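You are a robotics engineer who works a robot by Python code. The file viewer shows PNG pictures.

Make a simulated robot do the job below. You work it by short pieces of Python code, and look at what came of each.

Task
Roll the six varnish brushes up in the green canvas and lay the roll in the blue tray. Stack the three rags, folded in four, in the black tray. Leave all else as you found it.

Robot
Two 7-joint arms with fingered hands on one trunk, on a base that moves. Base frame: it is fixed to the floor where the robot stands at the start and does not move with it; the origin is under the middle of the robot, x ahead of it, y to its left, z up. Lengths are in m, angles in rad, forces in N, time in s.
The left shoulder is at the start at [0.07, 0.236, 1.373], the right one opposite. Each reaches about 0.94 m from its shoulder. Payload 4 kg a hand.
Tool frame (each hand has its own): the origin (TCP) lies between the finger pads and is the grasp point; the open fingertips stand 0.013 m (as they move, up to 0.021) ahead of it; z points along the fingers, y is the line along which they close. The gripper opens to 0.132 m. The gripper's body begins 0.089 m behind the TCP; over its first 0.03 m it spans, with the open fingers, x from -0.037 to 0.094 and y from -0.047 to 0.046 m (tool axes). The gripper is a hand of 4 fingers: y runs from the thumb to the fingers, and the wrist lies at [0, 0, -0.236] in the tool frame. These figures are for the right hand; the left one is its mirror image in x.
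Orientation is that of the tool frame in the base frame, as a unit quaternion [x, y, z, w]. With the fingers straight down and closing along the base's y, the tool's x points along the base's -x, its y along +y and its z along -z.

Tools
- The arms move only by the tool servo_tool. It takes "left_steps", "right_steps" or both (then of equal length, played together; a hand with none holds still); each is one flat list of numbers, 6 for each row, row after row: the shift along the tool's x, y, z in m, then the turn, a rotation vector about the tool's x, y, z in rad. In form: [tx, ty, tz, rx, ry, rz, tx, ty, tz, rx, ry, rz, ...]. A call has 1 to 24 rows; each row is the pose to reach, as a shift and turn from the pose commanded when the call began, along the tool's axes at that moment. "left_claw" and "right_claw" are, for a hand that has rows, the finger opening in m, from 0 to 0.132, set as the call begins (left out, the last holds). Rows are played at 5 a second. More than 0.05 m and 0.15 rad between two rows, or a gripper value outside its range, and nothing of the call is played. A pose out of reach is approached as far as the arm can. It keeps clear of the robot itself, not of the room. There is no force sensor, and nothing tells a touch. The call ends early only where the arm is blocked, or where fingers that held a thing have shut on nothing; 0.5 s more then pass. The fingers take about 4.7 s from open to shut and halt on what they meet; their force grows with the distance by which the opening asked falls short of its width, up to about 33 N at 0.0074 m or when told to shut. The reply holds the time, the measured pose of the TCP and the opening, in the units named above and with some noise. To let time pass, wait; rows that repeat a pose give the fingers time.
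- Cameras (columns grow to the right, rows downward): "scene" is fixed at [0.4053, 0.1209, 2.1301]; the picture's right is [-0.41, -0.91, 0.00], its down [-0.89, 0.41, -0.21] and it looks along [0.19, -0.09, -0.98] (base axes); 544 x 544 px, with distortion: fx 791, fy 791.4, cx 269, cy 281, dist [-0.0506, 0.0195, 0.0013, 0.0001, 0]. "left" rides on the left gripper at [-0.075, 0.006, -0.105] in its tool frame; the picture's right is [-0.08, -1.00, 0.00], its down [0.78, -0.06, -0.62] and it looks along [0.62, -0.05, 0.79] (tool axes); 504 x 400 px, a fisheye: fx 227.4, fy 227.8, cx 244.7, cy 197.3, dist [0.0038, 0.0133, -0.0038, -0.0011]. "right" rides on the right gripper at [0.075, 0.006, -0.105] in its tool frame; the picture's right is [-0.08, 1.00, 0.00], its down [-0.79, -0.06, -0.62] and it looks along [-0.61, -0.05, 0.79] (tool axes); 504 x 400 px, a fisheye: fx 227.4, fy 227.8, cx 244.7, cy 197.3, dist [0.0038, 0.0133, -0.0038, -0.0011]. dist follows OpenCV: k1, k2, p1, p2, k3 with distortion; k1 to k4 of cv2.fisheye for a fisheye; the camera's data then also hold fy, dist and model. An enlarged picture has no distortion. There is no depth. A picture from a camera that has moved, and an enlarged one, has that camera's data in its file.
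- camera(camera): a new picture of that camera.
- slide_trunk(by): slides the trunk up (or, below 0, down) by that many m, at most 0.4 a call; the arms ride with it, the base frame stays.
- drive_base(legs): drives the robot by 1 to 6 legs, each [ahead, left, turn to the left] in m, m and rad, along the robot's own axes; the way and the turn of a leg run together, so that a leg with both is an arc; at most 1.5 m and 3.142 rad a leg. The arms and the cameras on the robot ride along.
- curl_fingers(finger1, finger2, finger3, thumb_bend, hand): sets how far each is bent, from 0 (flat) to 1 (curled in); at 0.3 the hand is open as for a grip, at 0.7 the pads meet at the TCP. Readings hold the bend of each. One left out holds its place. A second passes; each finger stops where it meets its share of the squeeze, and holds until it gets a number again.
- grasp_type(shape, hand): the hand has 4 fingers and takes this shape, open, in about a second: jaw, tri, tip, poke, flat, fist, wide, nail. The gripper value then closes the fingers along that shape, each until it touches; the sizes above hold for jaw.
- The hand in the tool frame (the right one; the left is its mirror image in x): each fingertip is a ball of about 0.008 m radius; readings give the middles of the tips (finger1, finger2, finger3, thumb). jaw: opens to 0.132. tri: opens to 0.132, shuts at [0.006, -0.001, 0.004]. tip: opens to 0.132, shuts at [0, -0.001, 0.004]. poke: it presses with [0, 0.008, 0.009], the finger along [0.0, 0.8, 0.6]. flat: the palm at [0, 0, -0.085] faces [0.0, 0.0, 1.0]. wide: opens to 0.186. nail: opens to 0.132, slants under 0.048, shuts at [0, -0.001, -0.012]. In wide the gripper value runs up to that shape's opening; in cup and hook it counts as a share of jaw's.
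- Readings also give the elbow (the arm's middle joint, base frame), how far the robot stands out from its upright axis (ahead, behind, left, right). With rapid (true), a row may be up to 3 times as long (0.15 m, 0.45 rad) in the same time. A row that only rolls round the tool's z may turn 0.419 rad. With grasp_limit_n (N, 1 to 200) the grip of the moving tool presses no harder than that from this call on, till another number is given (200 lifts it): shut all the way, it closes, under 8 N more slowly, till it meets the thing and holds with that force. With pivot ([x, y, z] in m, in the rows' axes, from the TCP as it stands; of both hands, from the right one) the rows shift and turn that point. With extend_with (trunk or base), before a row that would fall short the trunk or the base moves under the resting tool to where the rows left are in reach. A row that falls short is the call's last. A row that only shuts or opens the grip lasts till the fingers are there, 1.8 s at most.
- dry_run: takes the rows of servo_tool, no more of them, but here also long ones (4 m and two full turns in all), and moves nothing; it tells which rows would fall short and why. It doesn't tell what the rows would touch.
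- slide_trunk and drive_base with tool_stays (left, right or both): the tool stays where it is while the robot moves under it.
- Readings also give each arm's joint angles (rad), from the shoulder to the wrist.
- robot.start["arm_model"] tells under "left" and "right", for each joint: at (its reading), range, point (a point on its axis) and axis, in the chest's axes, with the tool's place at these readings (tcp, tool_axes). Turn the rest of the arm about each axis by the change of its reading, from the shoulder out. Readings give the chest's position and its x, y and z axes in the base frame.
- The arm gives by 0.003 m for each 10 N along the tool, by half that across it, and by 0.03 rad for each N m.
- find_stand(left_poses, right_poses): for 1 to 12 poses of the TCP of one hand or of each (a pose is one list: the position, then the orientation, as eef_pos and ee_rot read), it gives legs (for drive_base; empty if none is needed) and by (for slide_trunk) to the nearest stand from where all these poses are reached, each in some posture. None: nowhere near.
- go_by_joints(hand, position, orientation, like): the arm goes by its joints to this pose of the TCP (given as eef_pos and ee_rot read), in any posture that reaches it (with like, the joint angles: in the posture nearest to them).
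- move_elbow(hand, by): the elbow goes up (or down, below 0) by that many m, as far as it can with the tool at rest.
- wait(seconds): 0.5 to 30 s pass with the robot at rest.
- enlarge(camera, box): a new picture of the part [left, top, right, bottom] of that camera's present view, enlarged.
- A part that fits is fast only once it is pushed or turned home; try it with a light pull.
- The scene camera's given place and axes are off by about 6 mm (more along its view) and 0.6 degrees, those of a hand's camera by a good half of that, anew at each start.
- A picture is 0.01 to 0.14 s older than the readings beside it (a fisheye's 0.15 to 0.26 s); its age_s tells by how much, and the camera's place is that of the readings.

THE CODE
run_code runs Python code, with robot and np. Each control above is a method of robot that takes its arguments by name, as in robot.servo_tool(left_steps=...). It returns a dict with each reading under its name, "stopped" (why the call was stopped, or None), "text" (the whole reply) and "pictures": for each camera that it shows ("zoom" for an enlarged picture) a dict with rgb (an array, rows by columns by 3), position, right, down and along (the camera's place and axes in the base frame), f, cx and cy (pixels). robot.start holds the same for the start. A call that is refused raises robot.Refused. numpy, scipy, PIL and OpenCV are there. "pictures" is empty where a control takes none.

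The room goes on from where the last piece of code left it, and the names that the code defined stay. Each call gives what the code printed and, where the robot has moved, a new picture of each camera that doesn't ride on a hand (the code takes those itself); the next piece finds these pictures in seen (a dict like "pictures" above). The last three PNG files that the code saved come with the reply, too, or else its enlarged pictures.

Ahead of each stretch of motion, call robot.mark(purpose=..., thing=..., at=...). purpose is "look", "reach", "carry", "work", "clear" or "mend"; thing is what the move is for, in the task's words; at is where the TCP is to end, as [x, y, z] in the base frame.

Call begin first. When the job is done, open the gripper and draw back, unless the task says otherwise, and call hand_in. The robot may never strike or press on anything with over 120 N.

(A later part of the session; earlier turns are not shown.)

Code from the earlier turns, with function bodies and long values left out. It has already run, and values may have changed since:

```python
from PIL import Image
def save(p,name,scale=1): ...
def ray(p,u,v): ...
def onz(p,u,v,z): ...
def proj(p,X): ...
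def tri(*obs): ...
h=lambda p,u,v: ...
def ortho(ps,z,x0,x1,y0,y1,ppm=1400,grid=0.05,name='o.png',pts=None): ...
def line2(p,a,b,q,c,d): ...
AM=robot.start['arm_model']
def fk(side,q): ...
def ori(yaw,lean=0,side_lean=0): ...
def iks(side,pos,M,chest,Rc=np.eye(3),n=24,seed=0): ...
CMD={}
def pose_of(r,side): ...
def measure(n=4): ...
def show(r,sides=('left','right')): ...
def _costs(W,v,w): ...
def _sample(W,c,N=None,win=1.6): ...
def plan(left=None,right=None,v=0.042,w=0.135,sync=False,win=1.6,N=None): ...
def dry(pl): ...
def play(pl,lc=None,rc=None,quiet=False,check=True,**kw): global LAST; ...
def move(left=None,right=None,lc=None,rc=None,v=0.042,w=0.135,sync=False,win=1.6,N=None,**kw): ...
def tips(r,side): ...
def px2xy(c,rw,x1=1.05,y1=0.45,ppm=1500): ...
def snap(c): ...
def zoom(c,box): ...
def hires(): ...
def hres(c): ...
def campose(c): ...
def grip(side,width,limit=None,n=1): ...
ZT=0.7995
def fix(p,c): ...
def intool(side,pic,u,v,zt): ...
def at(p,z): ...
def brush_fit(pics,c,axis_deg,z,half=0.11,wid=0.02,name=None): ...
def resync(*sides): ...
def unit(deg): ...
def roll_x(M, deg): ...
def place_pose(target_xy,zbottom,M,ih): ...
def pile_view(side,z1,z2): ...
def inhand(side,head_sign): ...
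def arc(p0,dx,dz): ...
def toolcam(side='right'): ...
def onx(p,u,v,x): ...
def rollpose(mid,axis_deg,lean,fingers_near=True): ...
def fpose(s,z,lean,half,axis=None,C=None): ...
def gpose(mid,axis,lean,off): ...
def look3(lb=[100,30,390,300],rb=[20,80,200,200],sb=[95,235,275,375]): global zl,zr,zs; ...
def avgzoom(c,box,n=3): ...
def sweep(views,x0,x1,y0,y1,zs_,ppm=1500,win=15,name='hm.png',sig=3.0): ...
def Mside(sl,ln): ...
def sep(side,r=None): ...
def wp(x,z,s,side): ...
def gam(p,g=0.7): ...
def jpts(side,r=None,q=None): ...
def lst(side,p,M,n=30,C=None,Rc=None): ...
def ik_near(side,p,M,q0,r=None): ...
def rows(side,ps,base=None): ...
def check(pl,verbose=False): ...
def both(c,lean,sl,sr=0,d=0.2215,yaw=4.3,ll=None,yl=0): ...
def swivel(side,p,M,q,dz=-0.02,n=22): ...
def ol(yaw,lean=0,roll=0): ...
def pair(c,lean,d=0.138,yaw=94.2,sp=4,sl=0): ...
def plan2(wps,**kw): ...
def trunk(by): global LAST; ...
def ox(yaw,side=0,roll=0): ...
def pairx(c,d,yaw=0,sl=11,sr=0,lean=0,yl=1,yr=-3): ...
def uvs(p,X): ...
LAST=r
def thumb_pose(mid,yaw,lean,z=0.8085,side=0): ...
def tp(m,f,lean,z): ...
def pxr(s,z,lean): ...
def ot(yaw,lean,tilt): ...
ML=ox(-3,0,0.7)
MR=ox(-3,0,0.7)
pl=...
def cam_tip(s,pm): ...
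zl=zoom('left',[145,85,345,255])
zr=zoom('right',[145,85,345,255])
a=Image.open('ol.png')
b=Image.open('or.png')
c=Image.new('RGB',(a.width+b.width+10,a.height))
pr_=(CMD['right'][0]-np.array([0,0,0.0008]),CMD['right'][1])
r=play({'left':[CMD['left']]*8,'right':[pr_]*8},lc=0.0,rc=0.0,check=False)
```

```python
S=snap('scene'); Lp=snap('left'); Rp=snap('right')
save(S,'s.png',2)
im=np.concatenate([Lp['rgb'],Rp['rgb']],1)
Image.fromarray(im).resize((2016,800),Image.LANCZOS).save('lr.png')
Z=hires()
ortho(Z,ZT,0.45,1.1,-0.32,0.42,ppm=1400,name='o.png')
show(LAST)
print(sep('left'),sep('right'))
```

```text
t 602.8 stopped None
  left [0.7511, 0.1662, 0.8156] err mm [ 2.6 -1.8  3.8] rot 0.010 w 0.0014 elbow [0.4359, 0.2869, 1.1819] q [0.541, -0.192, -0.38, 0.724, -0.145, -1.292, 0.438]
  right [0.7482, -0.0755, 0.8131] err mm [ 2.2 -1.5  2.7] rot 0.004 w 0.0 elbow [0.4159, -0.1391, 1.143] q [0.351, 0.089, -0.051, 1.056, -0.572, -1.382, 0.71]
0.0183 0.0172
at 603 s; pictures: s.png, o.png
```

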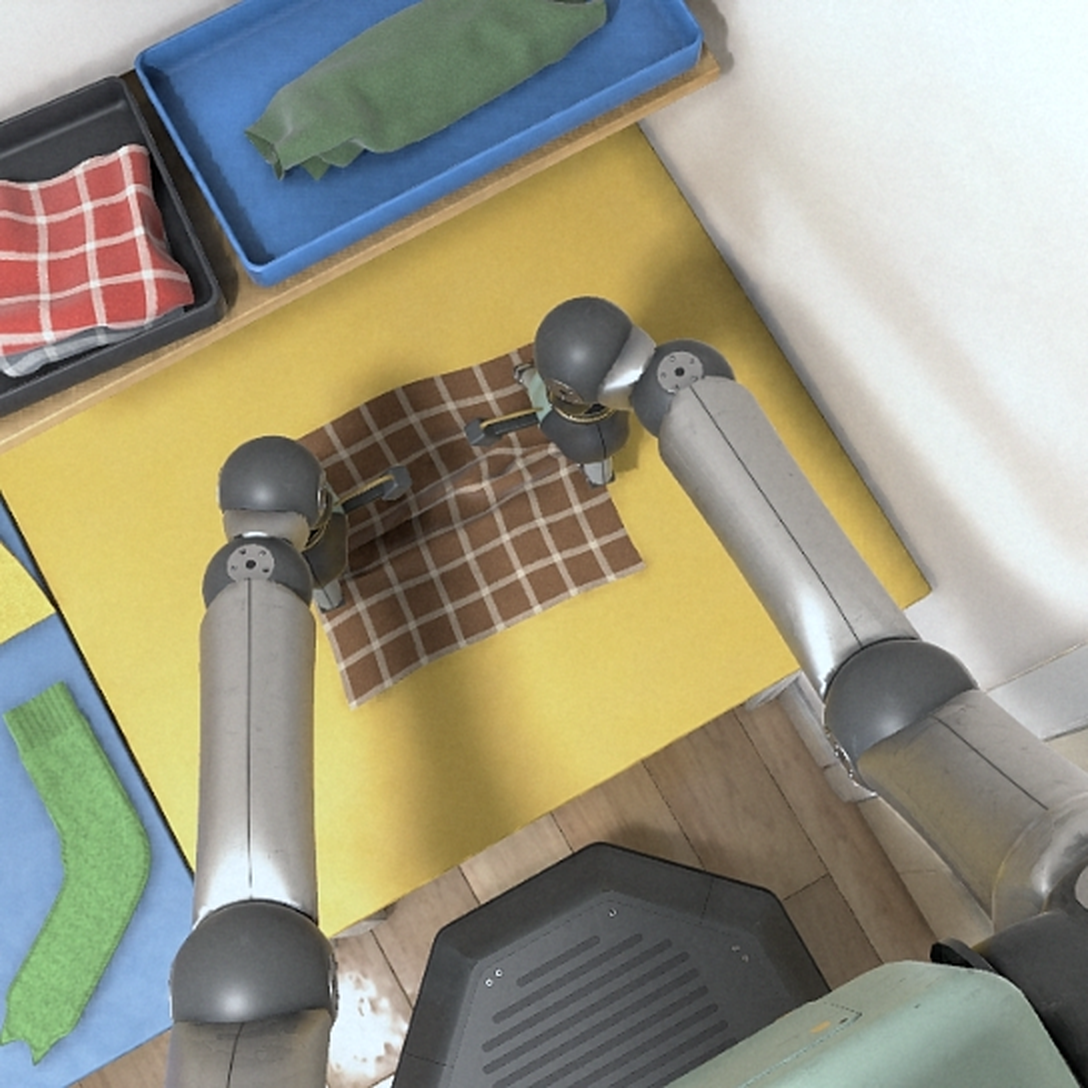

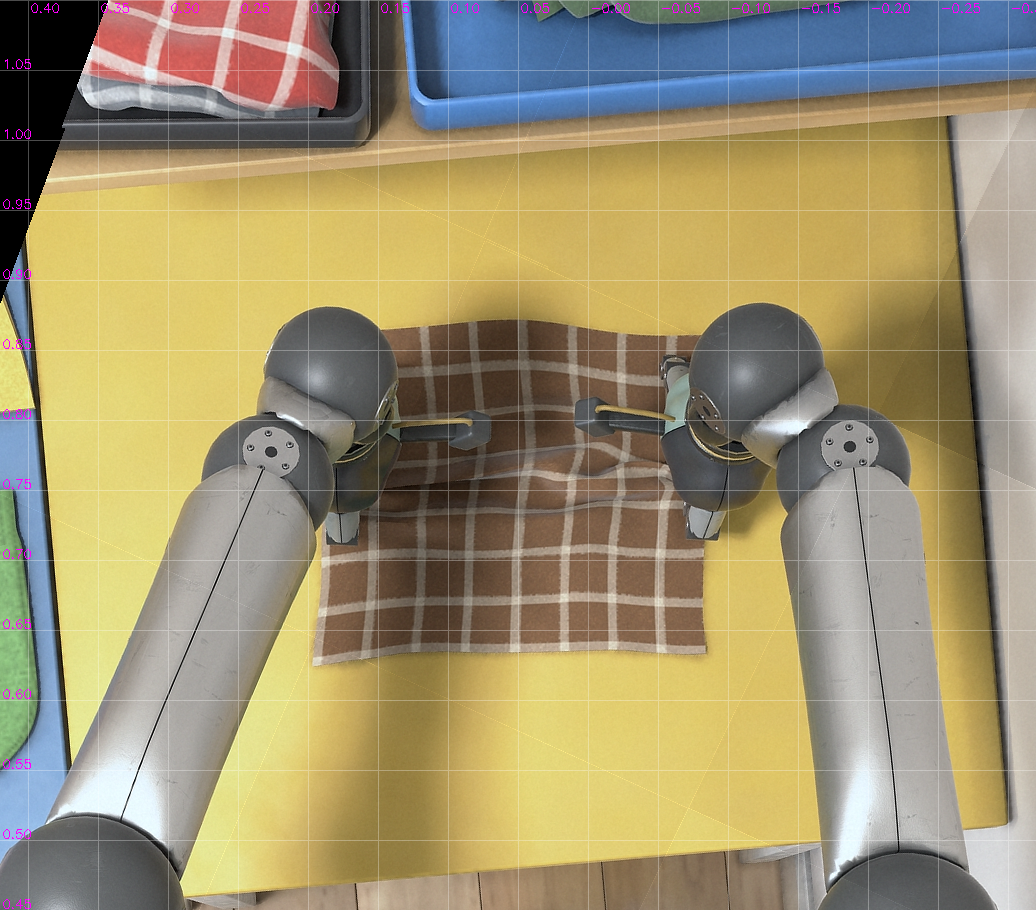

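View lr.png

```text
The path lr.png is not an absolute path, it should start with `/`. Maybe you meant /lr.png?
```

```python
print(proj(Lp,CMD['left'][0]),proj(Rp,CMD['right'][0]))
Image.fromarray(im).resize((2016,800),Image.LANCZOS).save('lr.png')
a=avgzoom('left',[145,90,345,290]); b=avgzoom('right',[145,90,345,290])
Image.fromarray(np.concatenate([a['rgb'],b['rgb']],1)).save('z.png')
```

```text
[254.258  184.5301] [235.1383 181.34  ]
at 603 s; pictures: z.png
```

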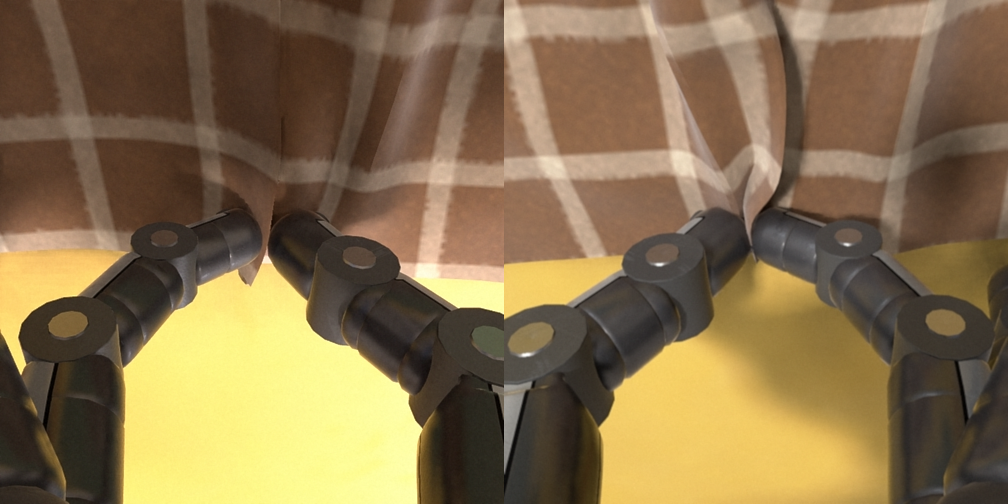

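```python
d=0.242
def P(c,lean=0,sl=0,sr=0,yaw=0,d=d,yl=-2.4,yr=-2.4): return pairx(c,d,yaw,sl,sr,lean,yl,yr)
wl=[(P((0.747,0.047,0.826),yaw=-0.6,lean=-0.7),0.012),(P((0.747,0.062,0.885),sl=3),0.025),(P((0.747,0.105,0.935),sl=7,yl=0),0.025),(P((0.747,0.13,0.945),sl=10,yl=1),0.02)]
pl=plan2(wl)
print(len(pl['left']),check(pl,True)); print(dry(pl))
```

```text
left [0.748 0.168 0.815] [ 0.56 -0.19 -0.37  0.69 -0.15 -1.29  0.43] [0.44 0.29 1.19] 0.0
left [0.748 0.172 0.843] [ 0.5  -0.18 -0.34  0.87 -0.18 -1.4   0.43] [0.42 0.29 1.17] 0.0
left [0.747 0.187 0.887] [ 0.43 -0.17 -0.24  1.1  -0.22 -1.54  0.4 ] [0.4  0.29 1.16] 0.0
left [0.747 0.215 0.923] [ 0.39 -0.18 -0.11  1.25 -0.26 -1.66  0.34] [0.39 0.29 1.15] 0.0
left [0.747 0.246 0.943] [ 0.38 -0.21  0.04  1.34 -0.28 -1.72  0.26] [0.39 0.29 1.15] 0.0
left [0.747 0.251 0.945] [ 0.38 -0.21  0.06  1.34 -0.29 -1.73  0.24] [0.39 0.29 1.15] 0.0
right [ 0.746 -0.074  0.814] [ 0.36  0.09 -0.05  1.04 -0.57 -1.38  0.71] [ 0.42 -0.14  1.14] 0.0
right [ 0.746 -0.07   0.843] [ 0.33  0.05  0.    1.16 -0.61 -1.48  0.71] [ 0.41 -0.13  1.14] 0.0
right [ 0.747 -0.055  0.887] [ 0.32 -0.01  0.07  1.3  -0.64 -1.63  0.7 ] [ 0.4  -0.11  1.14] 0.0
right [ 0.747 -0.027  0.923] [ 0.33 -0.08  0.07  1.38 -0.64 -1.74  0.71] [ 0.4  -0.08  1.14] 0.0
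right [0.747 0.004 0.943] [ 0.35 -0.12  0.03  1.4  -0.62 -1.79  0.74] [ 0.41 -0.07  1.14] 0.0
right [0.747 0.009 0.945] [ 0.35 -0.13  0.02  1.4  -0.62 -1.79  0.75] [ 0.41 -0.07  1.14] 0.0
10 {'left': (np.float64(0.0), np.float64(0.19), np.float64(0.29)), 'right': (np.float64(0.0), np.float64(0.21), np.float64(-0.14))}
every row is in reach
left fingertips at the last pose, as now bent (base frame): [[0.825, 0.229, 0.945], [0.754, 0.25, 0.94], [0.828, 0.275, 0.939], [0.736, 0.25, 0.942]]
right fingertips at the last pose, as now bent (base frame): [[0.83, 0.028, 0.941], [0.758, 0.008, 0.939], [0.825, -0.018, 0.94], [0.741, 0.008, 0.94]]
at 603 s; pictures: scene
```

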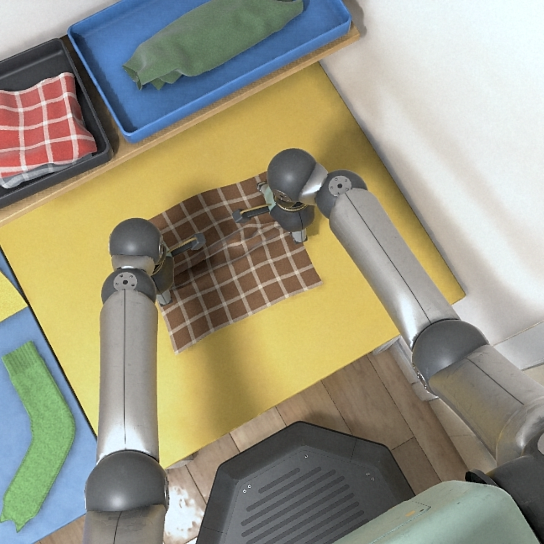

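```python
wl=[(P((0.747,0.047,0.826),yaw=-0.6,lean=-0.7),0.012),(P((0.747,0.055,0.89),sl=3),0.025),(P((0.747,0.09,0.948),sl=7,yl=0,lean=1),0.025),(P((0.747,0.125,0.962),sl=10,yl=1,lean=2),0.02)]
pl=plan2(wl)
print(len(pl['left']),check(pl))
robot.mark(purpose='work',thing='brown rag',at=[0.747,0.246,0.962])
play(pl)
print(sep('left'),sep('right'))
S=snap('scene'); Lp=snap('left'); Rp=snap('right')
Image.fromarray(np.concatenate([Lp['rgb'],Rp['rgb']],1)).resize((2016,800),Image.LANCZOS).save('lr.png')
save(zoom('scene',[80,150,330,400]),'z.png',2)
```

```text
11 {'left': (np.float64(0.0), np.float64(0.18), np.float64(0.28)), 'right': (np.float64(0.0), np.float64(0.19), np.float64(-0.14))}
t 607.1 stopped None
  left [0.7469, 0.2462, 0.962] err mm [-0.1  0.2  0. ] rot 0.005 w 0.0011 elbow [0.5049, 0.467, 1.2749] q [0.951, 0.361, -1.051, 1.192, -1.435, -0.504, 2.121]
  right [0.7479, 0.0029, 0.9606] err mm [ 0.9 -1.1 -1.4] rot 0.003 w 0.0 elbow [0.3989, -0.062, 1.14] q [0.318, -0.145, 0.047, 1.501, -0.653, -1.829, 0.747]
0.0183 0.0172
at 607 s; pictures: scene, z.png
```

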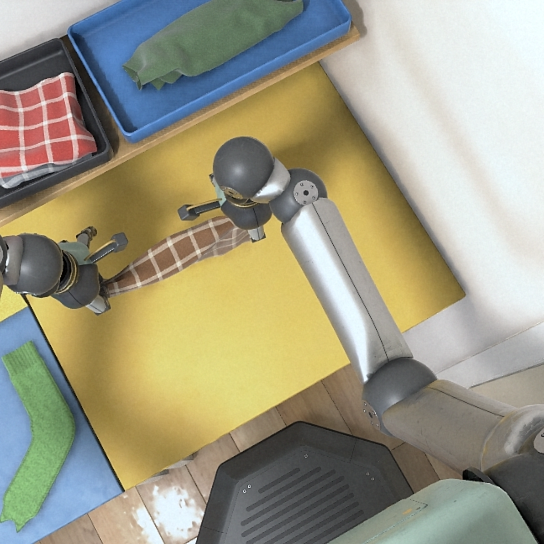

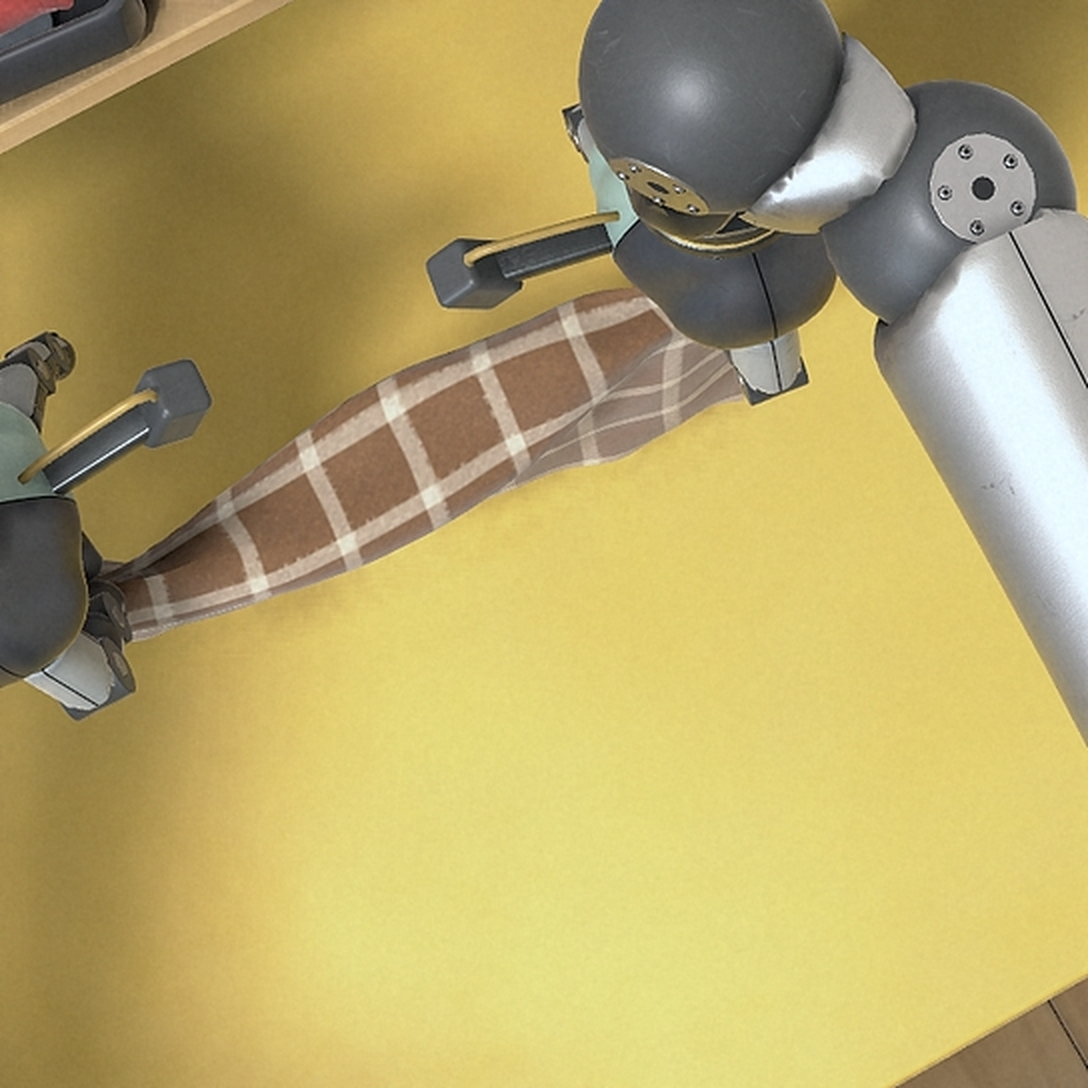

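```python
Image.fromarray(np.concatenate([Lp['rgb'],Rp['rgb']],1)).resize((2016,800),Image.LANCZOS).save('lr2.png')
print(np.array(AM['left']['range']))
```

```text
[[-1.1519  2.9671]
 [-0.4014  2.5656]
 [-2.5656  2.5656]
 [ 0.0349  2.5133]
 [-1.4661  1.4661]
 [-2.0071  2.0071]
 [-3.002   3.002 ]]
at 607 s; pictures: none, as the robot has not moved
```

```python
Lp=snap('left'); Rp=snap('right')
Image.fromarray(np.concatenate([Lp['rgb'],Rp['rgb']],1)).resize((1764,700),Image.LANCZOS).save('hand_pair_a.png')
```

```text
at 607 s; pictures: hand_pair_a.png
```

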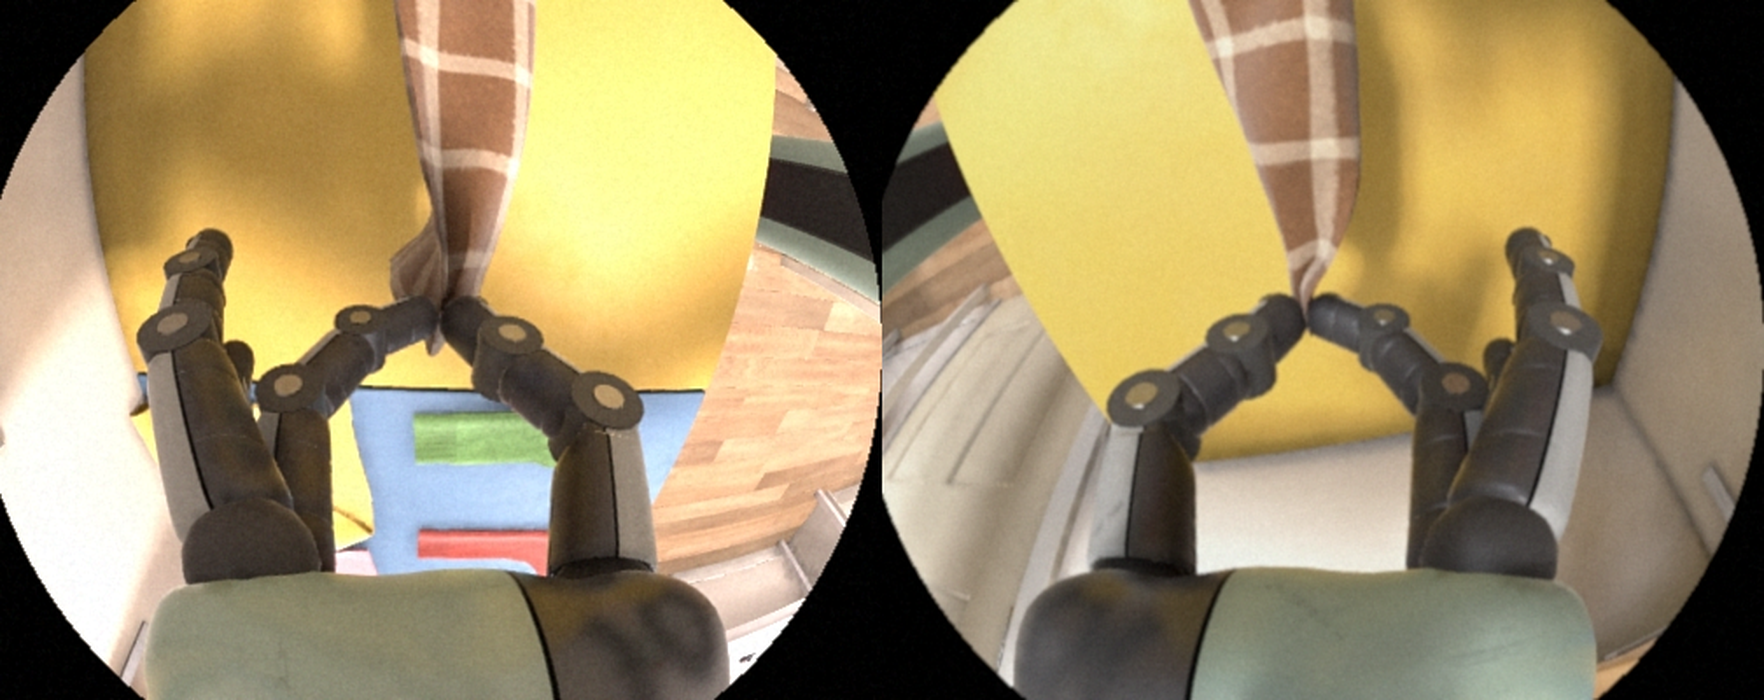

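```python
x0=0.747;yc=0.125
ramp=[(0.018,0.945,4),(0.036,0.930,6),(0.086,0.906,10),(0.130,0.867,13),(0.153,0.826,12)]
wl=[(P((x0-s,yc,z),sl=10,yl=1,lean=l),0.018) for s,z,l in ramp]
pl=plan2(wl)
print(len(pl['left']),check(pl,True)); print(dry(pl))
```

```text
left [0.743 0.246 0.958] [ 0.94  0.37 -1.05  1.2  -1.42 -0.51  2.11] [0.5  0.47 1.27] 0.0
left [0.72  0.246 0.937] [ 0.85  0.43 -1.06  1.34 -1.34 -0.57  2.13] [0.48 0.49 1.25] 0.0
left [0.691 0.246 0.92 ] [ 0.77  0.5  -1.08  1.49 -1.27 -0.63  2.16] [0.45 0.51 1.24] 0.0
left [0.661 0.246 0.905] [ 0.68  0.56 -1.1   1.61 -1.18 -0.7   2.16] [0.43 0.52 1.23] 0.0
left [0.635 0.246 0.883] [ 0.61  0.6  -1.14  1.67 -1.05 -0.75  2.11] [0.4  0.54 1.22] 0.0
left [0.612 0.246 0.858] [ 0.55  0.63 -1.18  1.69 -0.9  -0.78  2.03] [0.38 0.54 1.21] 0.0
left [0.597 0.246 0.831] [ 0.52  0.63 -1.23  1.65 -0.81 -0.76  1.96] [0.37 0.54 1.2 ] 0.0
left [0.594 0.246 0.826] [ 0.51  0.63 -1.23  1.65 -0.79 -0.76  1.95] [0.37 0.54 1.2 ] 0.0
right [0.743 0.004 0.958] [ 0.31 -0.14  0.03  1.5  -0.65 -1.82  0.76] [ 0.4  -0.06  1.14] 0.0
right [0.72  0.004 0.937] [ 0.21 -0.1  -0.02  1.58 -0.67 -1.74  0.81] [ 0.37 -0.08  1.12] 0.0
right [0.691 0.004 0.92 ] [ 0.1  -0.04 -0.09  1.67 -0.67 -1.67  0.87] [ 0.33 -0.1   1.11] 0.0
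right [0.661 0.004 0.905] [ 0.    0.04 -0.18  1.75 -0.65 -1.59  0.95] [ 0.3  -0.13  1.11] 0.0
right [0.635 0.004 0.883] [-0.05  0.16 -0.3   1.79 -0.59 -1.49  1.03] [ 0.28 -0.17  1.11] 0.0
right [0.612 0.004 0.858] [-0.08  0.27 -0.43  1.79 -0.51 -1.39  1.1 ] [ 0.28 -0.2   1.12] 0.0
right [0.597 0.004 0.831] [-0.07  0.32 -0.52  1.74 -0.44 -1.32  1.13] [ 0.28 -0.22  1.12] 0.0
right [0.594 0.004 0.826] [-0.07  0.33 -0.53  1.73 -0.43 -1.31  1.13] [ 0.28 -0.22  1.12] 0.0
14 {'left': (np.float64(0.0), np.float64(0.05), np.float64(0.47)), 'right': (np.float64(0.0), np.float64(0.19), np.float64(-0.22))}
every row is in reach
left fingertips at the last pose, as now bent (base frame): [[0.671, 0.226, 0.842], [0.602, 0.245, 0.822], [0.67, 0.272, 0.835], [0.584, 0.244, 0.82]]
right fingertips at the last pose, as now bent (base frame): [[0.673, 0.023, 0.837], [0.606, 0.003, 0.822], [0.67, -0.023, 0.837], [0.589, 0.004, 0.82]]
at 607 s; pictures: scene
```

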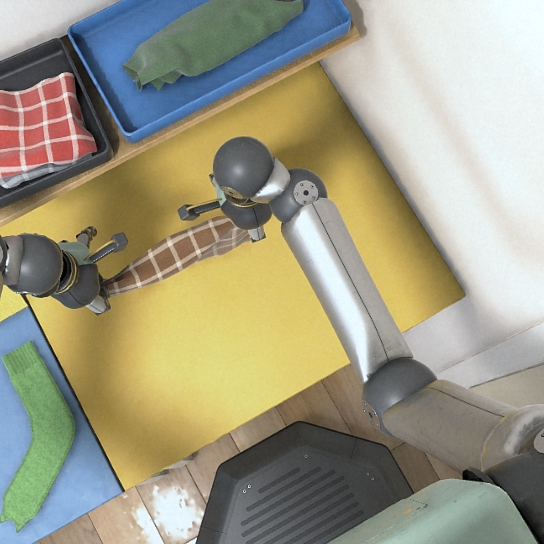

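```python
yc=0.129
wl=[(P((x0-s,yc,z),sl=10,yl=1,lean=l),0.018) for s,z,l in ramp]
pl=plan2(wl)
robot.mark(purpose='work',thing='brown rag',at=[0.594,0.25,0.826])
play(pl)
print(sep('left'),sep('right'))
Lp=snap('left'); Rp=snap('right')
Image.fromarray(np.concatenate([Lp['rgb'],Rp['rgb']],1)).resize((1764,700),Image.LANCZOS).save('hand_pair_b.png')
Z=hires()
ortho(Z,ZT+0.005,0.45,0.9,-0.12,0.40,ppm=2000,name='o_b.png');
```

```text
t 610.7 stopped None
  left [0.5929, 0.2497, 0.8256] err mm [-1.1 -0.3 -0.4] rot 0.006 w 0.0011 elbow [0.3831, 0.5479, 1.2148] q [0.576, 0.654, -1.335, 1.66, -0.752, -0.73, 2.002]
  right [0.5941, 0.0072, 0.8246] err mm [ 0.1 -0.8 -1.4] rot 0.006 w 0.0 elbow [0.282, -0.2202, 1.1243] q [-0.056, 0.34, -0.546, 1.721, -0.475, -1.297, 1.196]
0.0183 0.0158
at 611 s; pictures: scene, hand_pair_b.png, o_b.png
```

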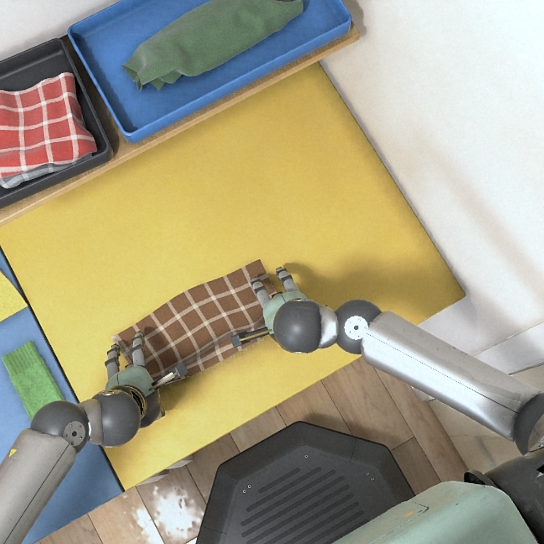

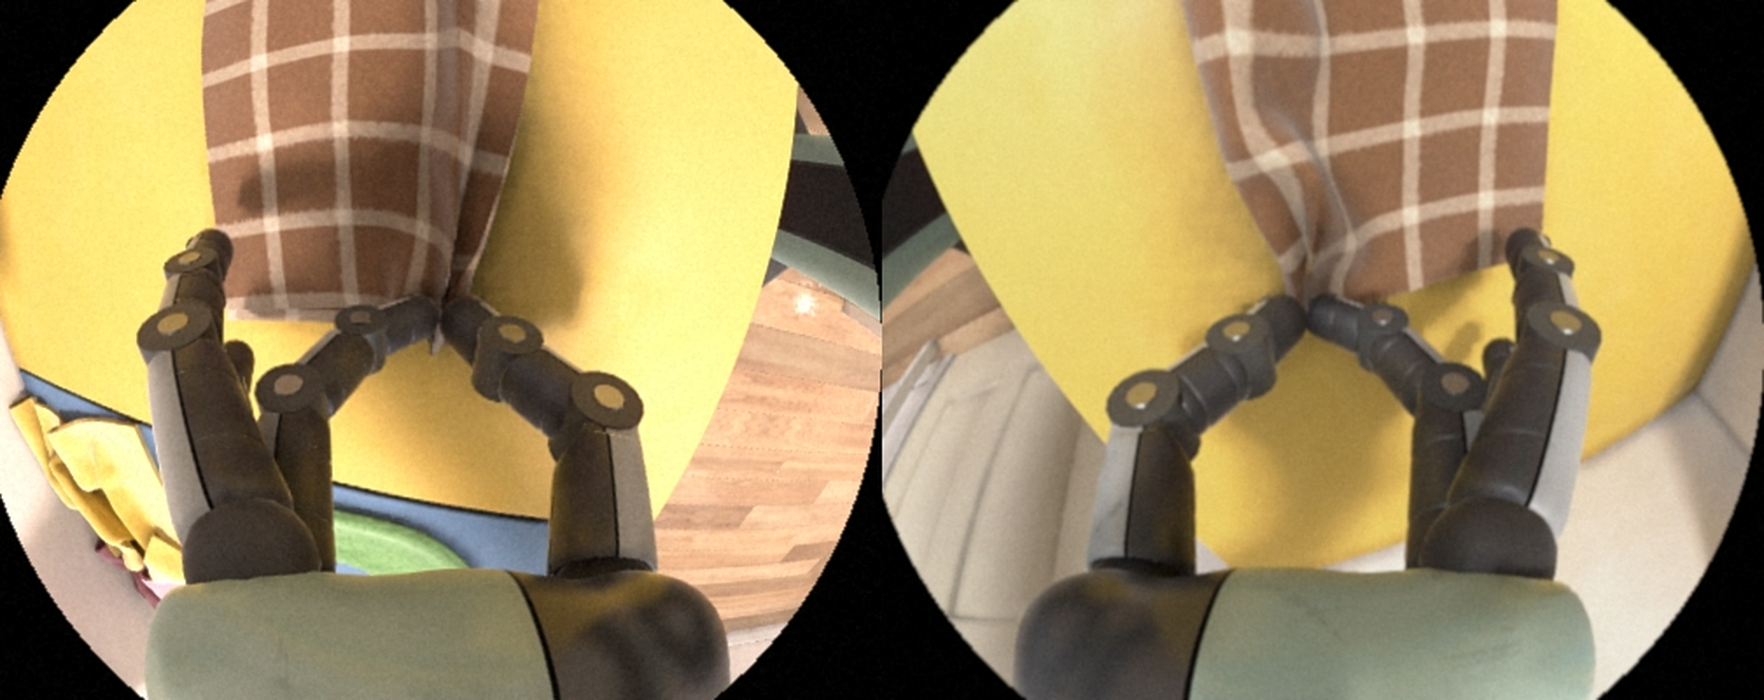

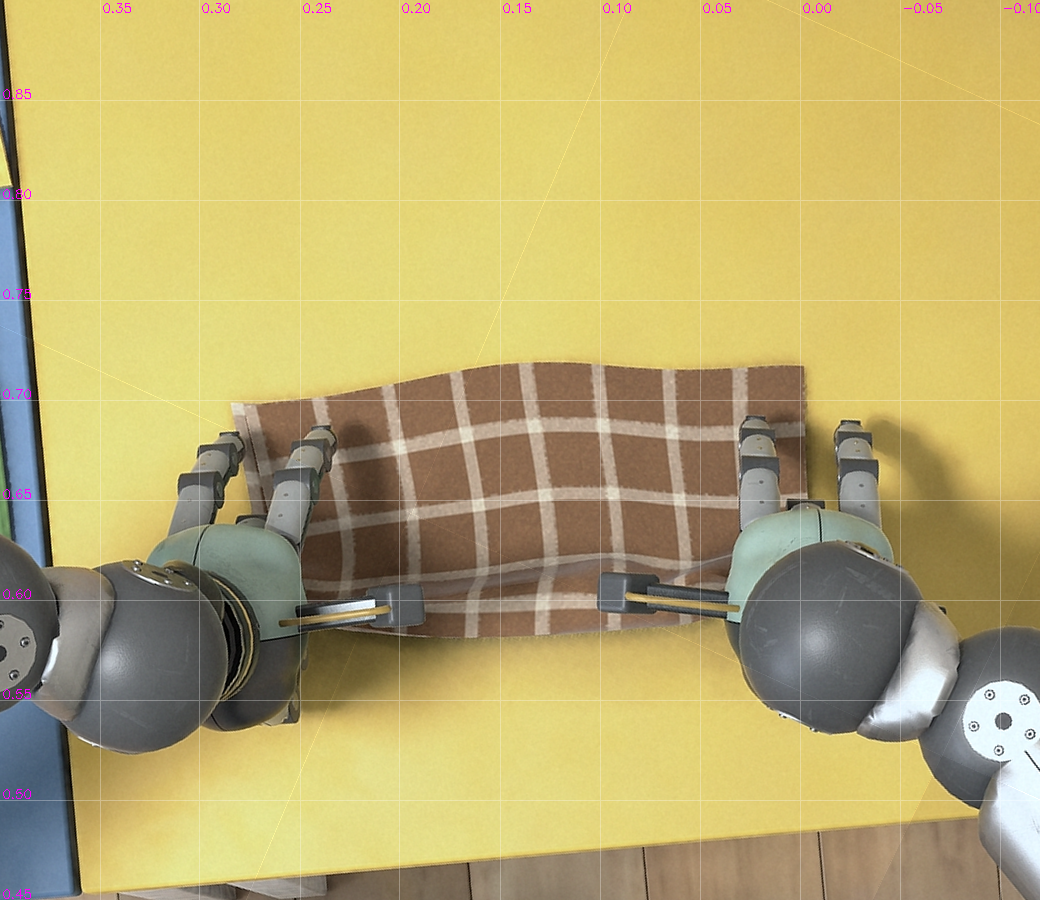

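```python
pL,ML=CMD['left']; pR,MR=CMD['right']
pl=plan(left=[(pL,None,0.01,3),(pL+[-0.002,0.002,0.03],None,0.02),((0.615,0.22,0.885),ox(35,6,-6),0.04),((0.645,0.155,0.868),ol(90,3,0.5),0.04),((0.652,0.143,0.85),ol(94,3,0.5),0.03)],
        right=[(pR,None,0.01,3),(pR+[-0.002,-0.002,0.03],None,0.02),((0.62,-0.03,0.89),None,0.04),((0.68,-0.07,0.91),ox(-3,0,-12),0.04)])
print(len(pl['left']),check(pl,True)); print(dry(pl))
```

```text
left [0.594 0.25  0.826] [ 0.58  0.65 -1.33  1.64 -0.76 -0.72  2.  ] [0.39 0.55 1.22] 0.0
left [0.594 0.25  0.826] [ 0.58  0.65 -1.33  1.64 -0.76 -0.72  2.  ] [0.39 0.55 1.22] 0.0
left [0.593 0.251 0.846] [ 0.6   0.67 -1.31  1.7  -0.83 -0.74  2.07] [0.39 0.55 1.22] 0.0
left [0.6   0.241 0.866] [ 0.6   0.6  -1.24  1.71 -1.02 -0.82  2.36] [0.4  0.53 1.21] 0.0
left [0.61  0.227 0.878] [ 0.62  0.49 -1.17  1.64 -1.24 -0.89  2.74] [0.42 0.5  1.2 ] 0.0
left [0.619 0.211 0.883] [ 0.57  0.36 -1.01  1.54 -1.4  -0.99  3.  ] [0.42 0.46 1.19] 0.0
left [0.627 0.194 0.878] [ 0.38  0.16 -0.65  1.42 -1.47 -1.27  3.  ] [0.38 0.4  1.15] 0.0026
left [0.635 0.176 0.874] [ 0.31  0.02 -0.46  1.35 -1.37 -1.45  3.  ] [0.36 0.35 1.14] 0.0
left [0.644 0.158 0.867] [ 0.29 -0.04 -0.43  1.31 -1.13 -1.49  3.  ] [0.36 0.33 1.13] 0.0
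left [0.652 0.143 0.85 ] [ 0.32 -0.03 -0.52  1.24 -0.93 -1.43  3.  ] [0.37 0.33 1.14] 0.0
left [0.652 0.143 0.85 ] [ 0.32 -0.03 -0.52  1.24 -0.92 -1.43  3.  ] [0.37 0.33 1.14] 0.0
right [0.594 0.008 0.826] [-0.05  0.34 -0.55  1.71 -0.47 -1.3   1.19] [ 0.28 -0.22  1.12] 0.0
right [0.594 0.008 0.826] [-0.05  0.34 -0.55  1.71 -0.47 -1.3   1.19] [ 0.28 -0.22  1.12] 0.0
right [0.594 0.008 0.826] [-0.05  0.34 -0.55  1.71 -0.47 -1.3   1.19] [ 0.28 -0.22  1.12] 0.0
right [0.594 0.008 0.828] [-0.05  0.33 -0.55  1.72 -0.48 -1.31  1.19] [ 0.28 -0.22  1.12] 0.0
right [0.593 0.007 0.839] [-0.07  0.32 -0.51  1.76 -0.51 -1.34  1.19] [ 0.28 -0.21  1.12] 0.0
right [ 0.598 -0.001  0.86 ] [-0.11  0.27 -0.4   1.81 -0.57 -1.4   1.14] [ 0.26 -0.2   1.12] 0.0
right [ 0.615 -0.022  0.882] [-0.13  0.18 -0.23  1.85 -0.66 -1.46  1.04] [ 0.26 -0.18  1.11] 0.0
right [ 0.642 -0.045  0.897] [-0.09  0.09 -0.08  1.83 -0.72 -1.51  0.94] [ 0.27 -0.15  1.11] 0.0
right [ 0.67  -0.063  0.907] [-0.03  0.05  0.02  1.78 -0.75 -1.54  0.87] [ 0.29 -0.14  1.11] 0.0
right [ 0.68 -0.07  0.91] [-0.01  0.04  0.05  1.76 -0.76 -1.54  0.84] [ 0.3  -0.13  1.11] 0.0
right [ 0.68 -0.07  0.91] [-0.01  0.04  0.05  1.76 -0.76 -1.54  0.84] [ 0.3  -0.13  1.11] 0.0
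19 {'left': (np.float64(0.0026), np.float64(0.0), np.float64(0.33)), 'right': (np.float64(0.0), np.float64(0.44), np.float64(-0.22))}
every row is in reach
left fingertips at the last pose, as now bent (base frame): [[0.669, 0.222, 0.846], [0.651, 0.15, 0.844], [0.623, 0.219, 0.845], [0.653, 0.133, 0.847]]
right fingertips at the last pose, as now bent (base frame): [[0.759, -0.052, 0.921], [0.69, -0.071, 0.906], [0.755, -0.098, 0.921], [0.675, -0.07, 0.904]]
at 611 s; pictures: scene
```

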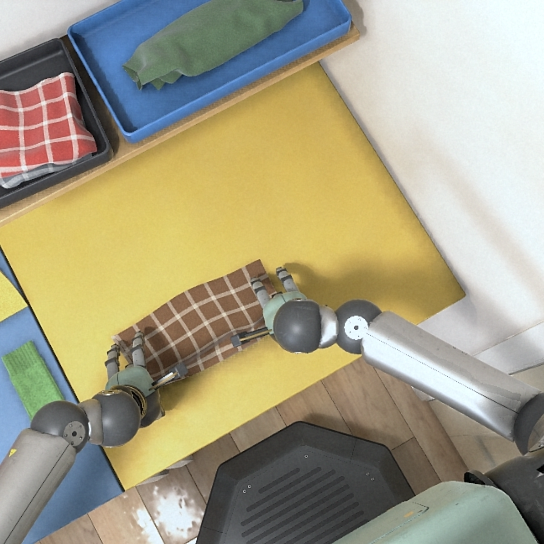

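```python
pl=plan(left=[(pL,None,0.01,3),(pL+[-0.002,0.002,0.03],None,0.02),((0.615,0.22,0.885),ox(35,6,-6),0.04),((0.645,0.158,0.872),ol(90,3,0.5),0.04),((0.652,0.145,0.856),ol(94,3,0.5),0.03)],
        right=[(pR,None,0.01,3),(pR+[-0.002,-0.002,0.03],None,0.02),((0.62,-0.04,0.89),None,0.03),((0.66,-0.07,0.905),ox(-3,0,-12),0.02),((0.68,-0.075,0.91),ox(-3,0,-12),0.01)],sync=True)
print(len(pl['left']))
robot.mark(purpose='reach',thing='brown rag',at=[0.652,0.145,0.856])
play(pl,lc=0.064,rc=0.04)
Lp=snap('left'); Rp=snap('right')
Image.fromarray(np.concatenate([Lp['rgb'],Rp['rgb']],1)).resize((1764,700),Image.LANCZOS).save('hand_pair_c.png')
Z=hires()
ortho(Z,ZT+0.005,0.5,0.8,-0.07,0.35,ppm=2400,name='o_c.png');
ortho([Lp],ZT+0.005,0.5,0.8,-0.07,0.35,ppm=2400,name='o_cl.png');
```

```text
20
t 618.0 stopped None
  left [0.6519, 0.1444, 0.8558] err mm [-0.1 -0.6 -0.2] rot 0.006 w 0.0647 elbow [0.3181, 0.3129, 1.121] q [0.169, -0.077, -0.548, 1.396, -0.033, -1.525, 2.155]
  right [0.6809, -0.0756, 0.9092] err mm [ 0.9 -0.6 -0.8] rot 0.005 w 0.0417 elbow [0.293, -0.1298, 1.109] q [-0.016, 0.026, 0.072, 1.778, -0.77, -1.543, 0.829]
at 618 s; pictures: scene, hand_pair_c.png, o_c.png, o_cl.png
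```

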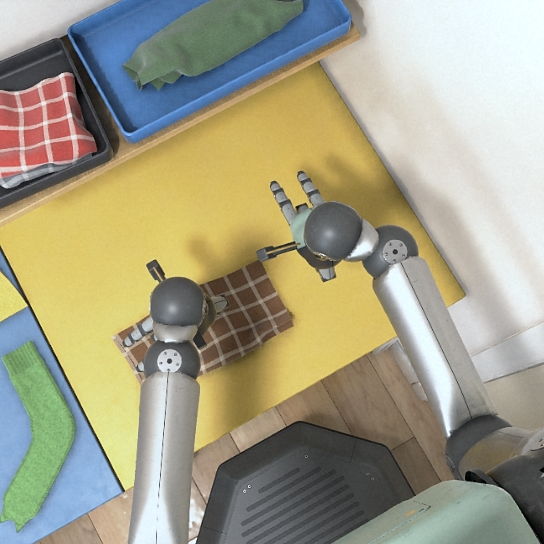

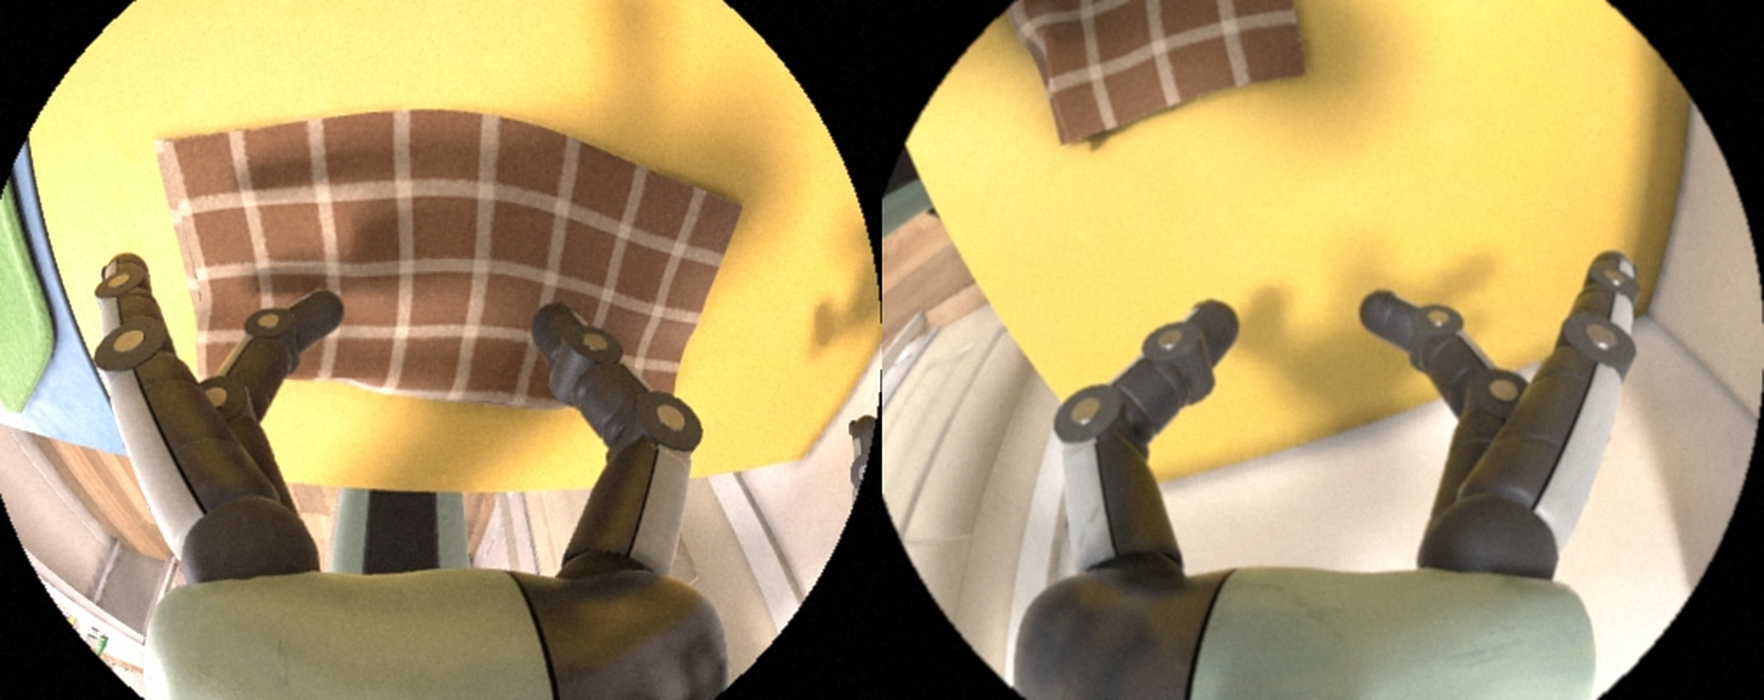

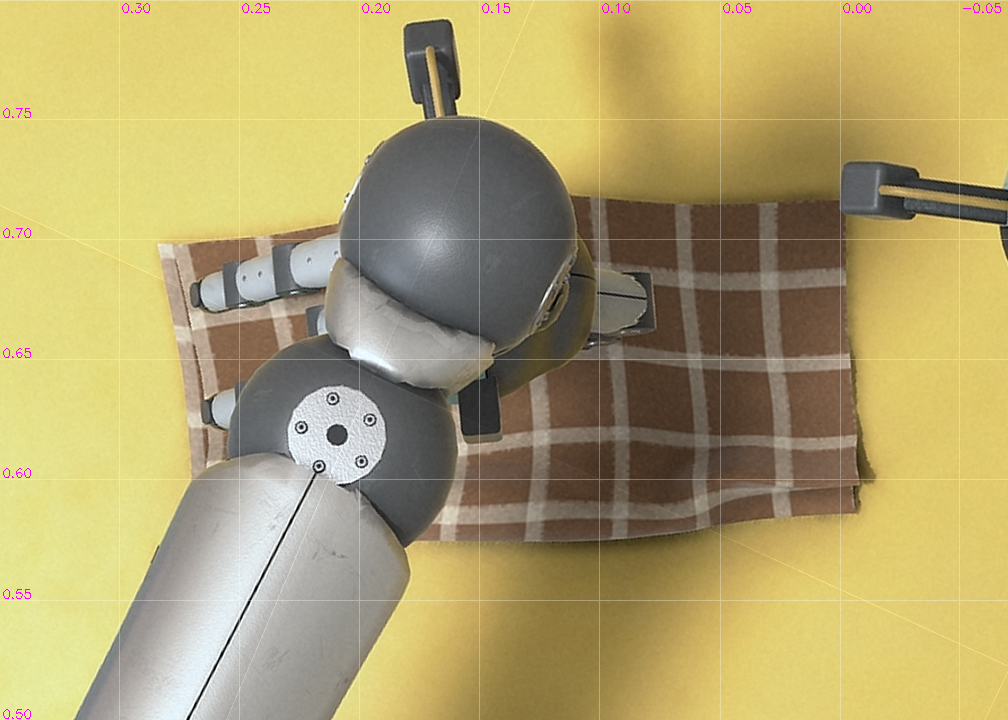

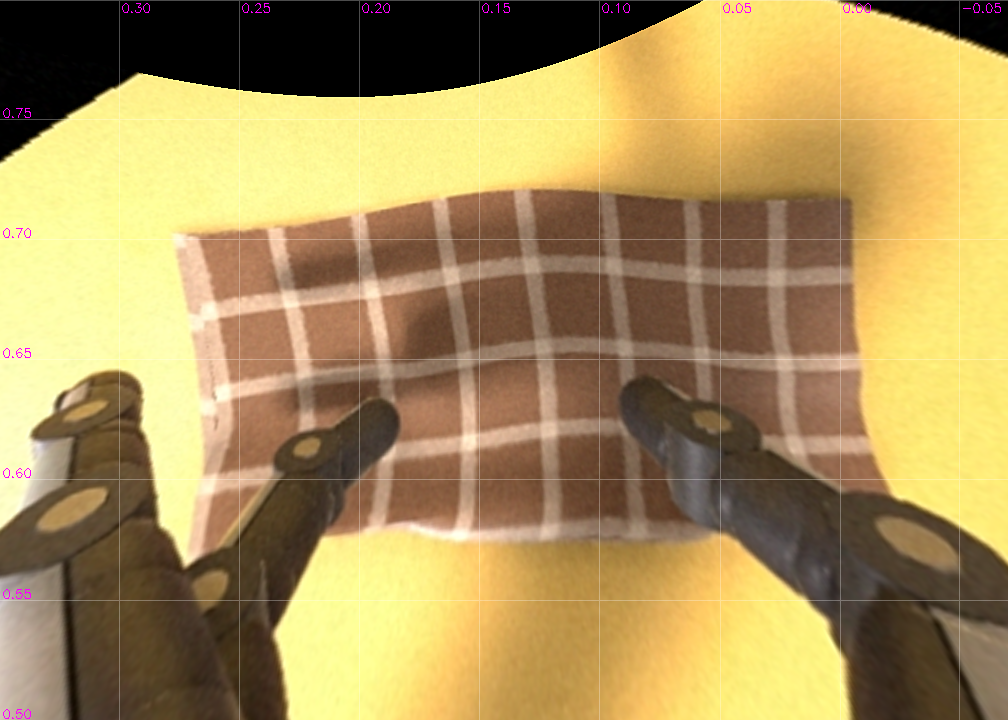

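```python
a=avgzoom('right',[20,0,140,120]); b=avgzoom('left',[30,20,150,140]); c=avgzoom('scene',[235,250,325,340]); 
print(a['rgb'].shape,b['rgb'].shape,c['rgb'].shape)
f=lambda p:np.array(Image.fromarray(p['rgb']).resize((600,600),Image.LANCZOS))
Image.fromarray(np.concatenate([f(a),f(b),f(c)],1)).save('ends.png')
a=avgzoom('left',[70,20,170,120]); b=avgzoom('left',[130,20,230,120])
Image.fromarray(np.concatenate([f(a),f(b)],1)).save('ends2.png')
print(tips(LAST,'left').round(4))
```

```text
(504, 504, 3) (504, 504, 3) (544, 544, 3)
[[0.6661 0.2484 0.869 ]
 [0.6485 0.1847 0.8511]
 [0.6208 0.2458 0.8655]
 [0.6549 0.1022 0.8521]]
at 618 s; pictures: ends.png, ends2.png
```

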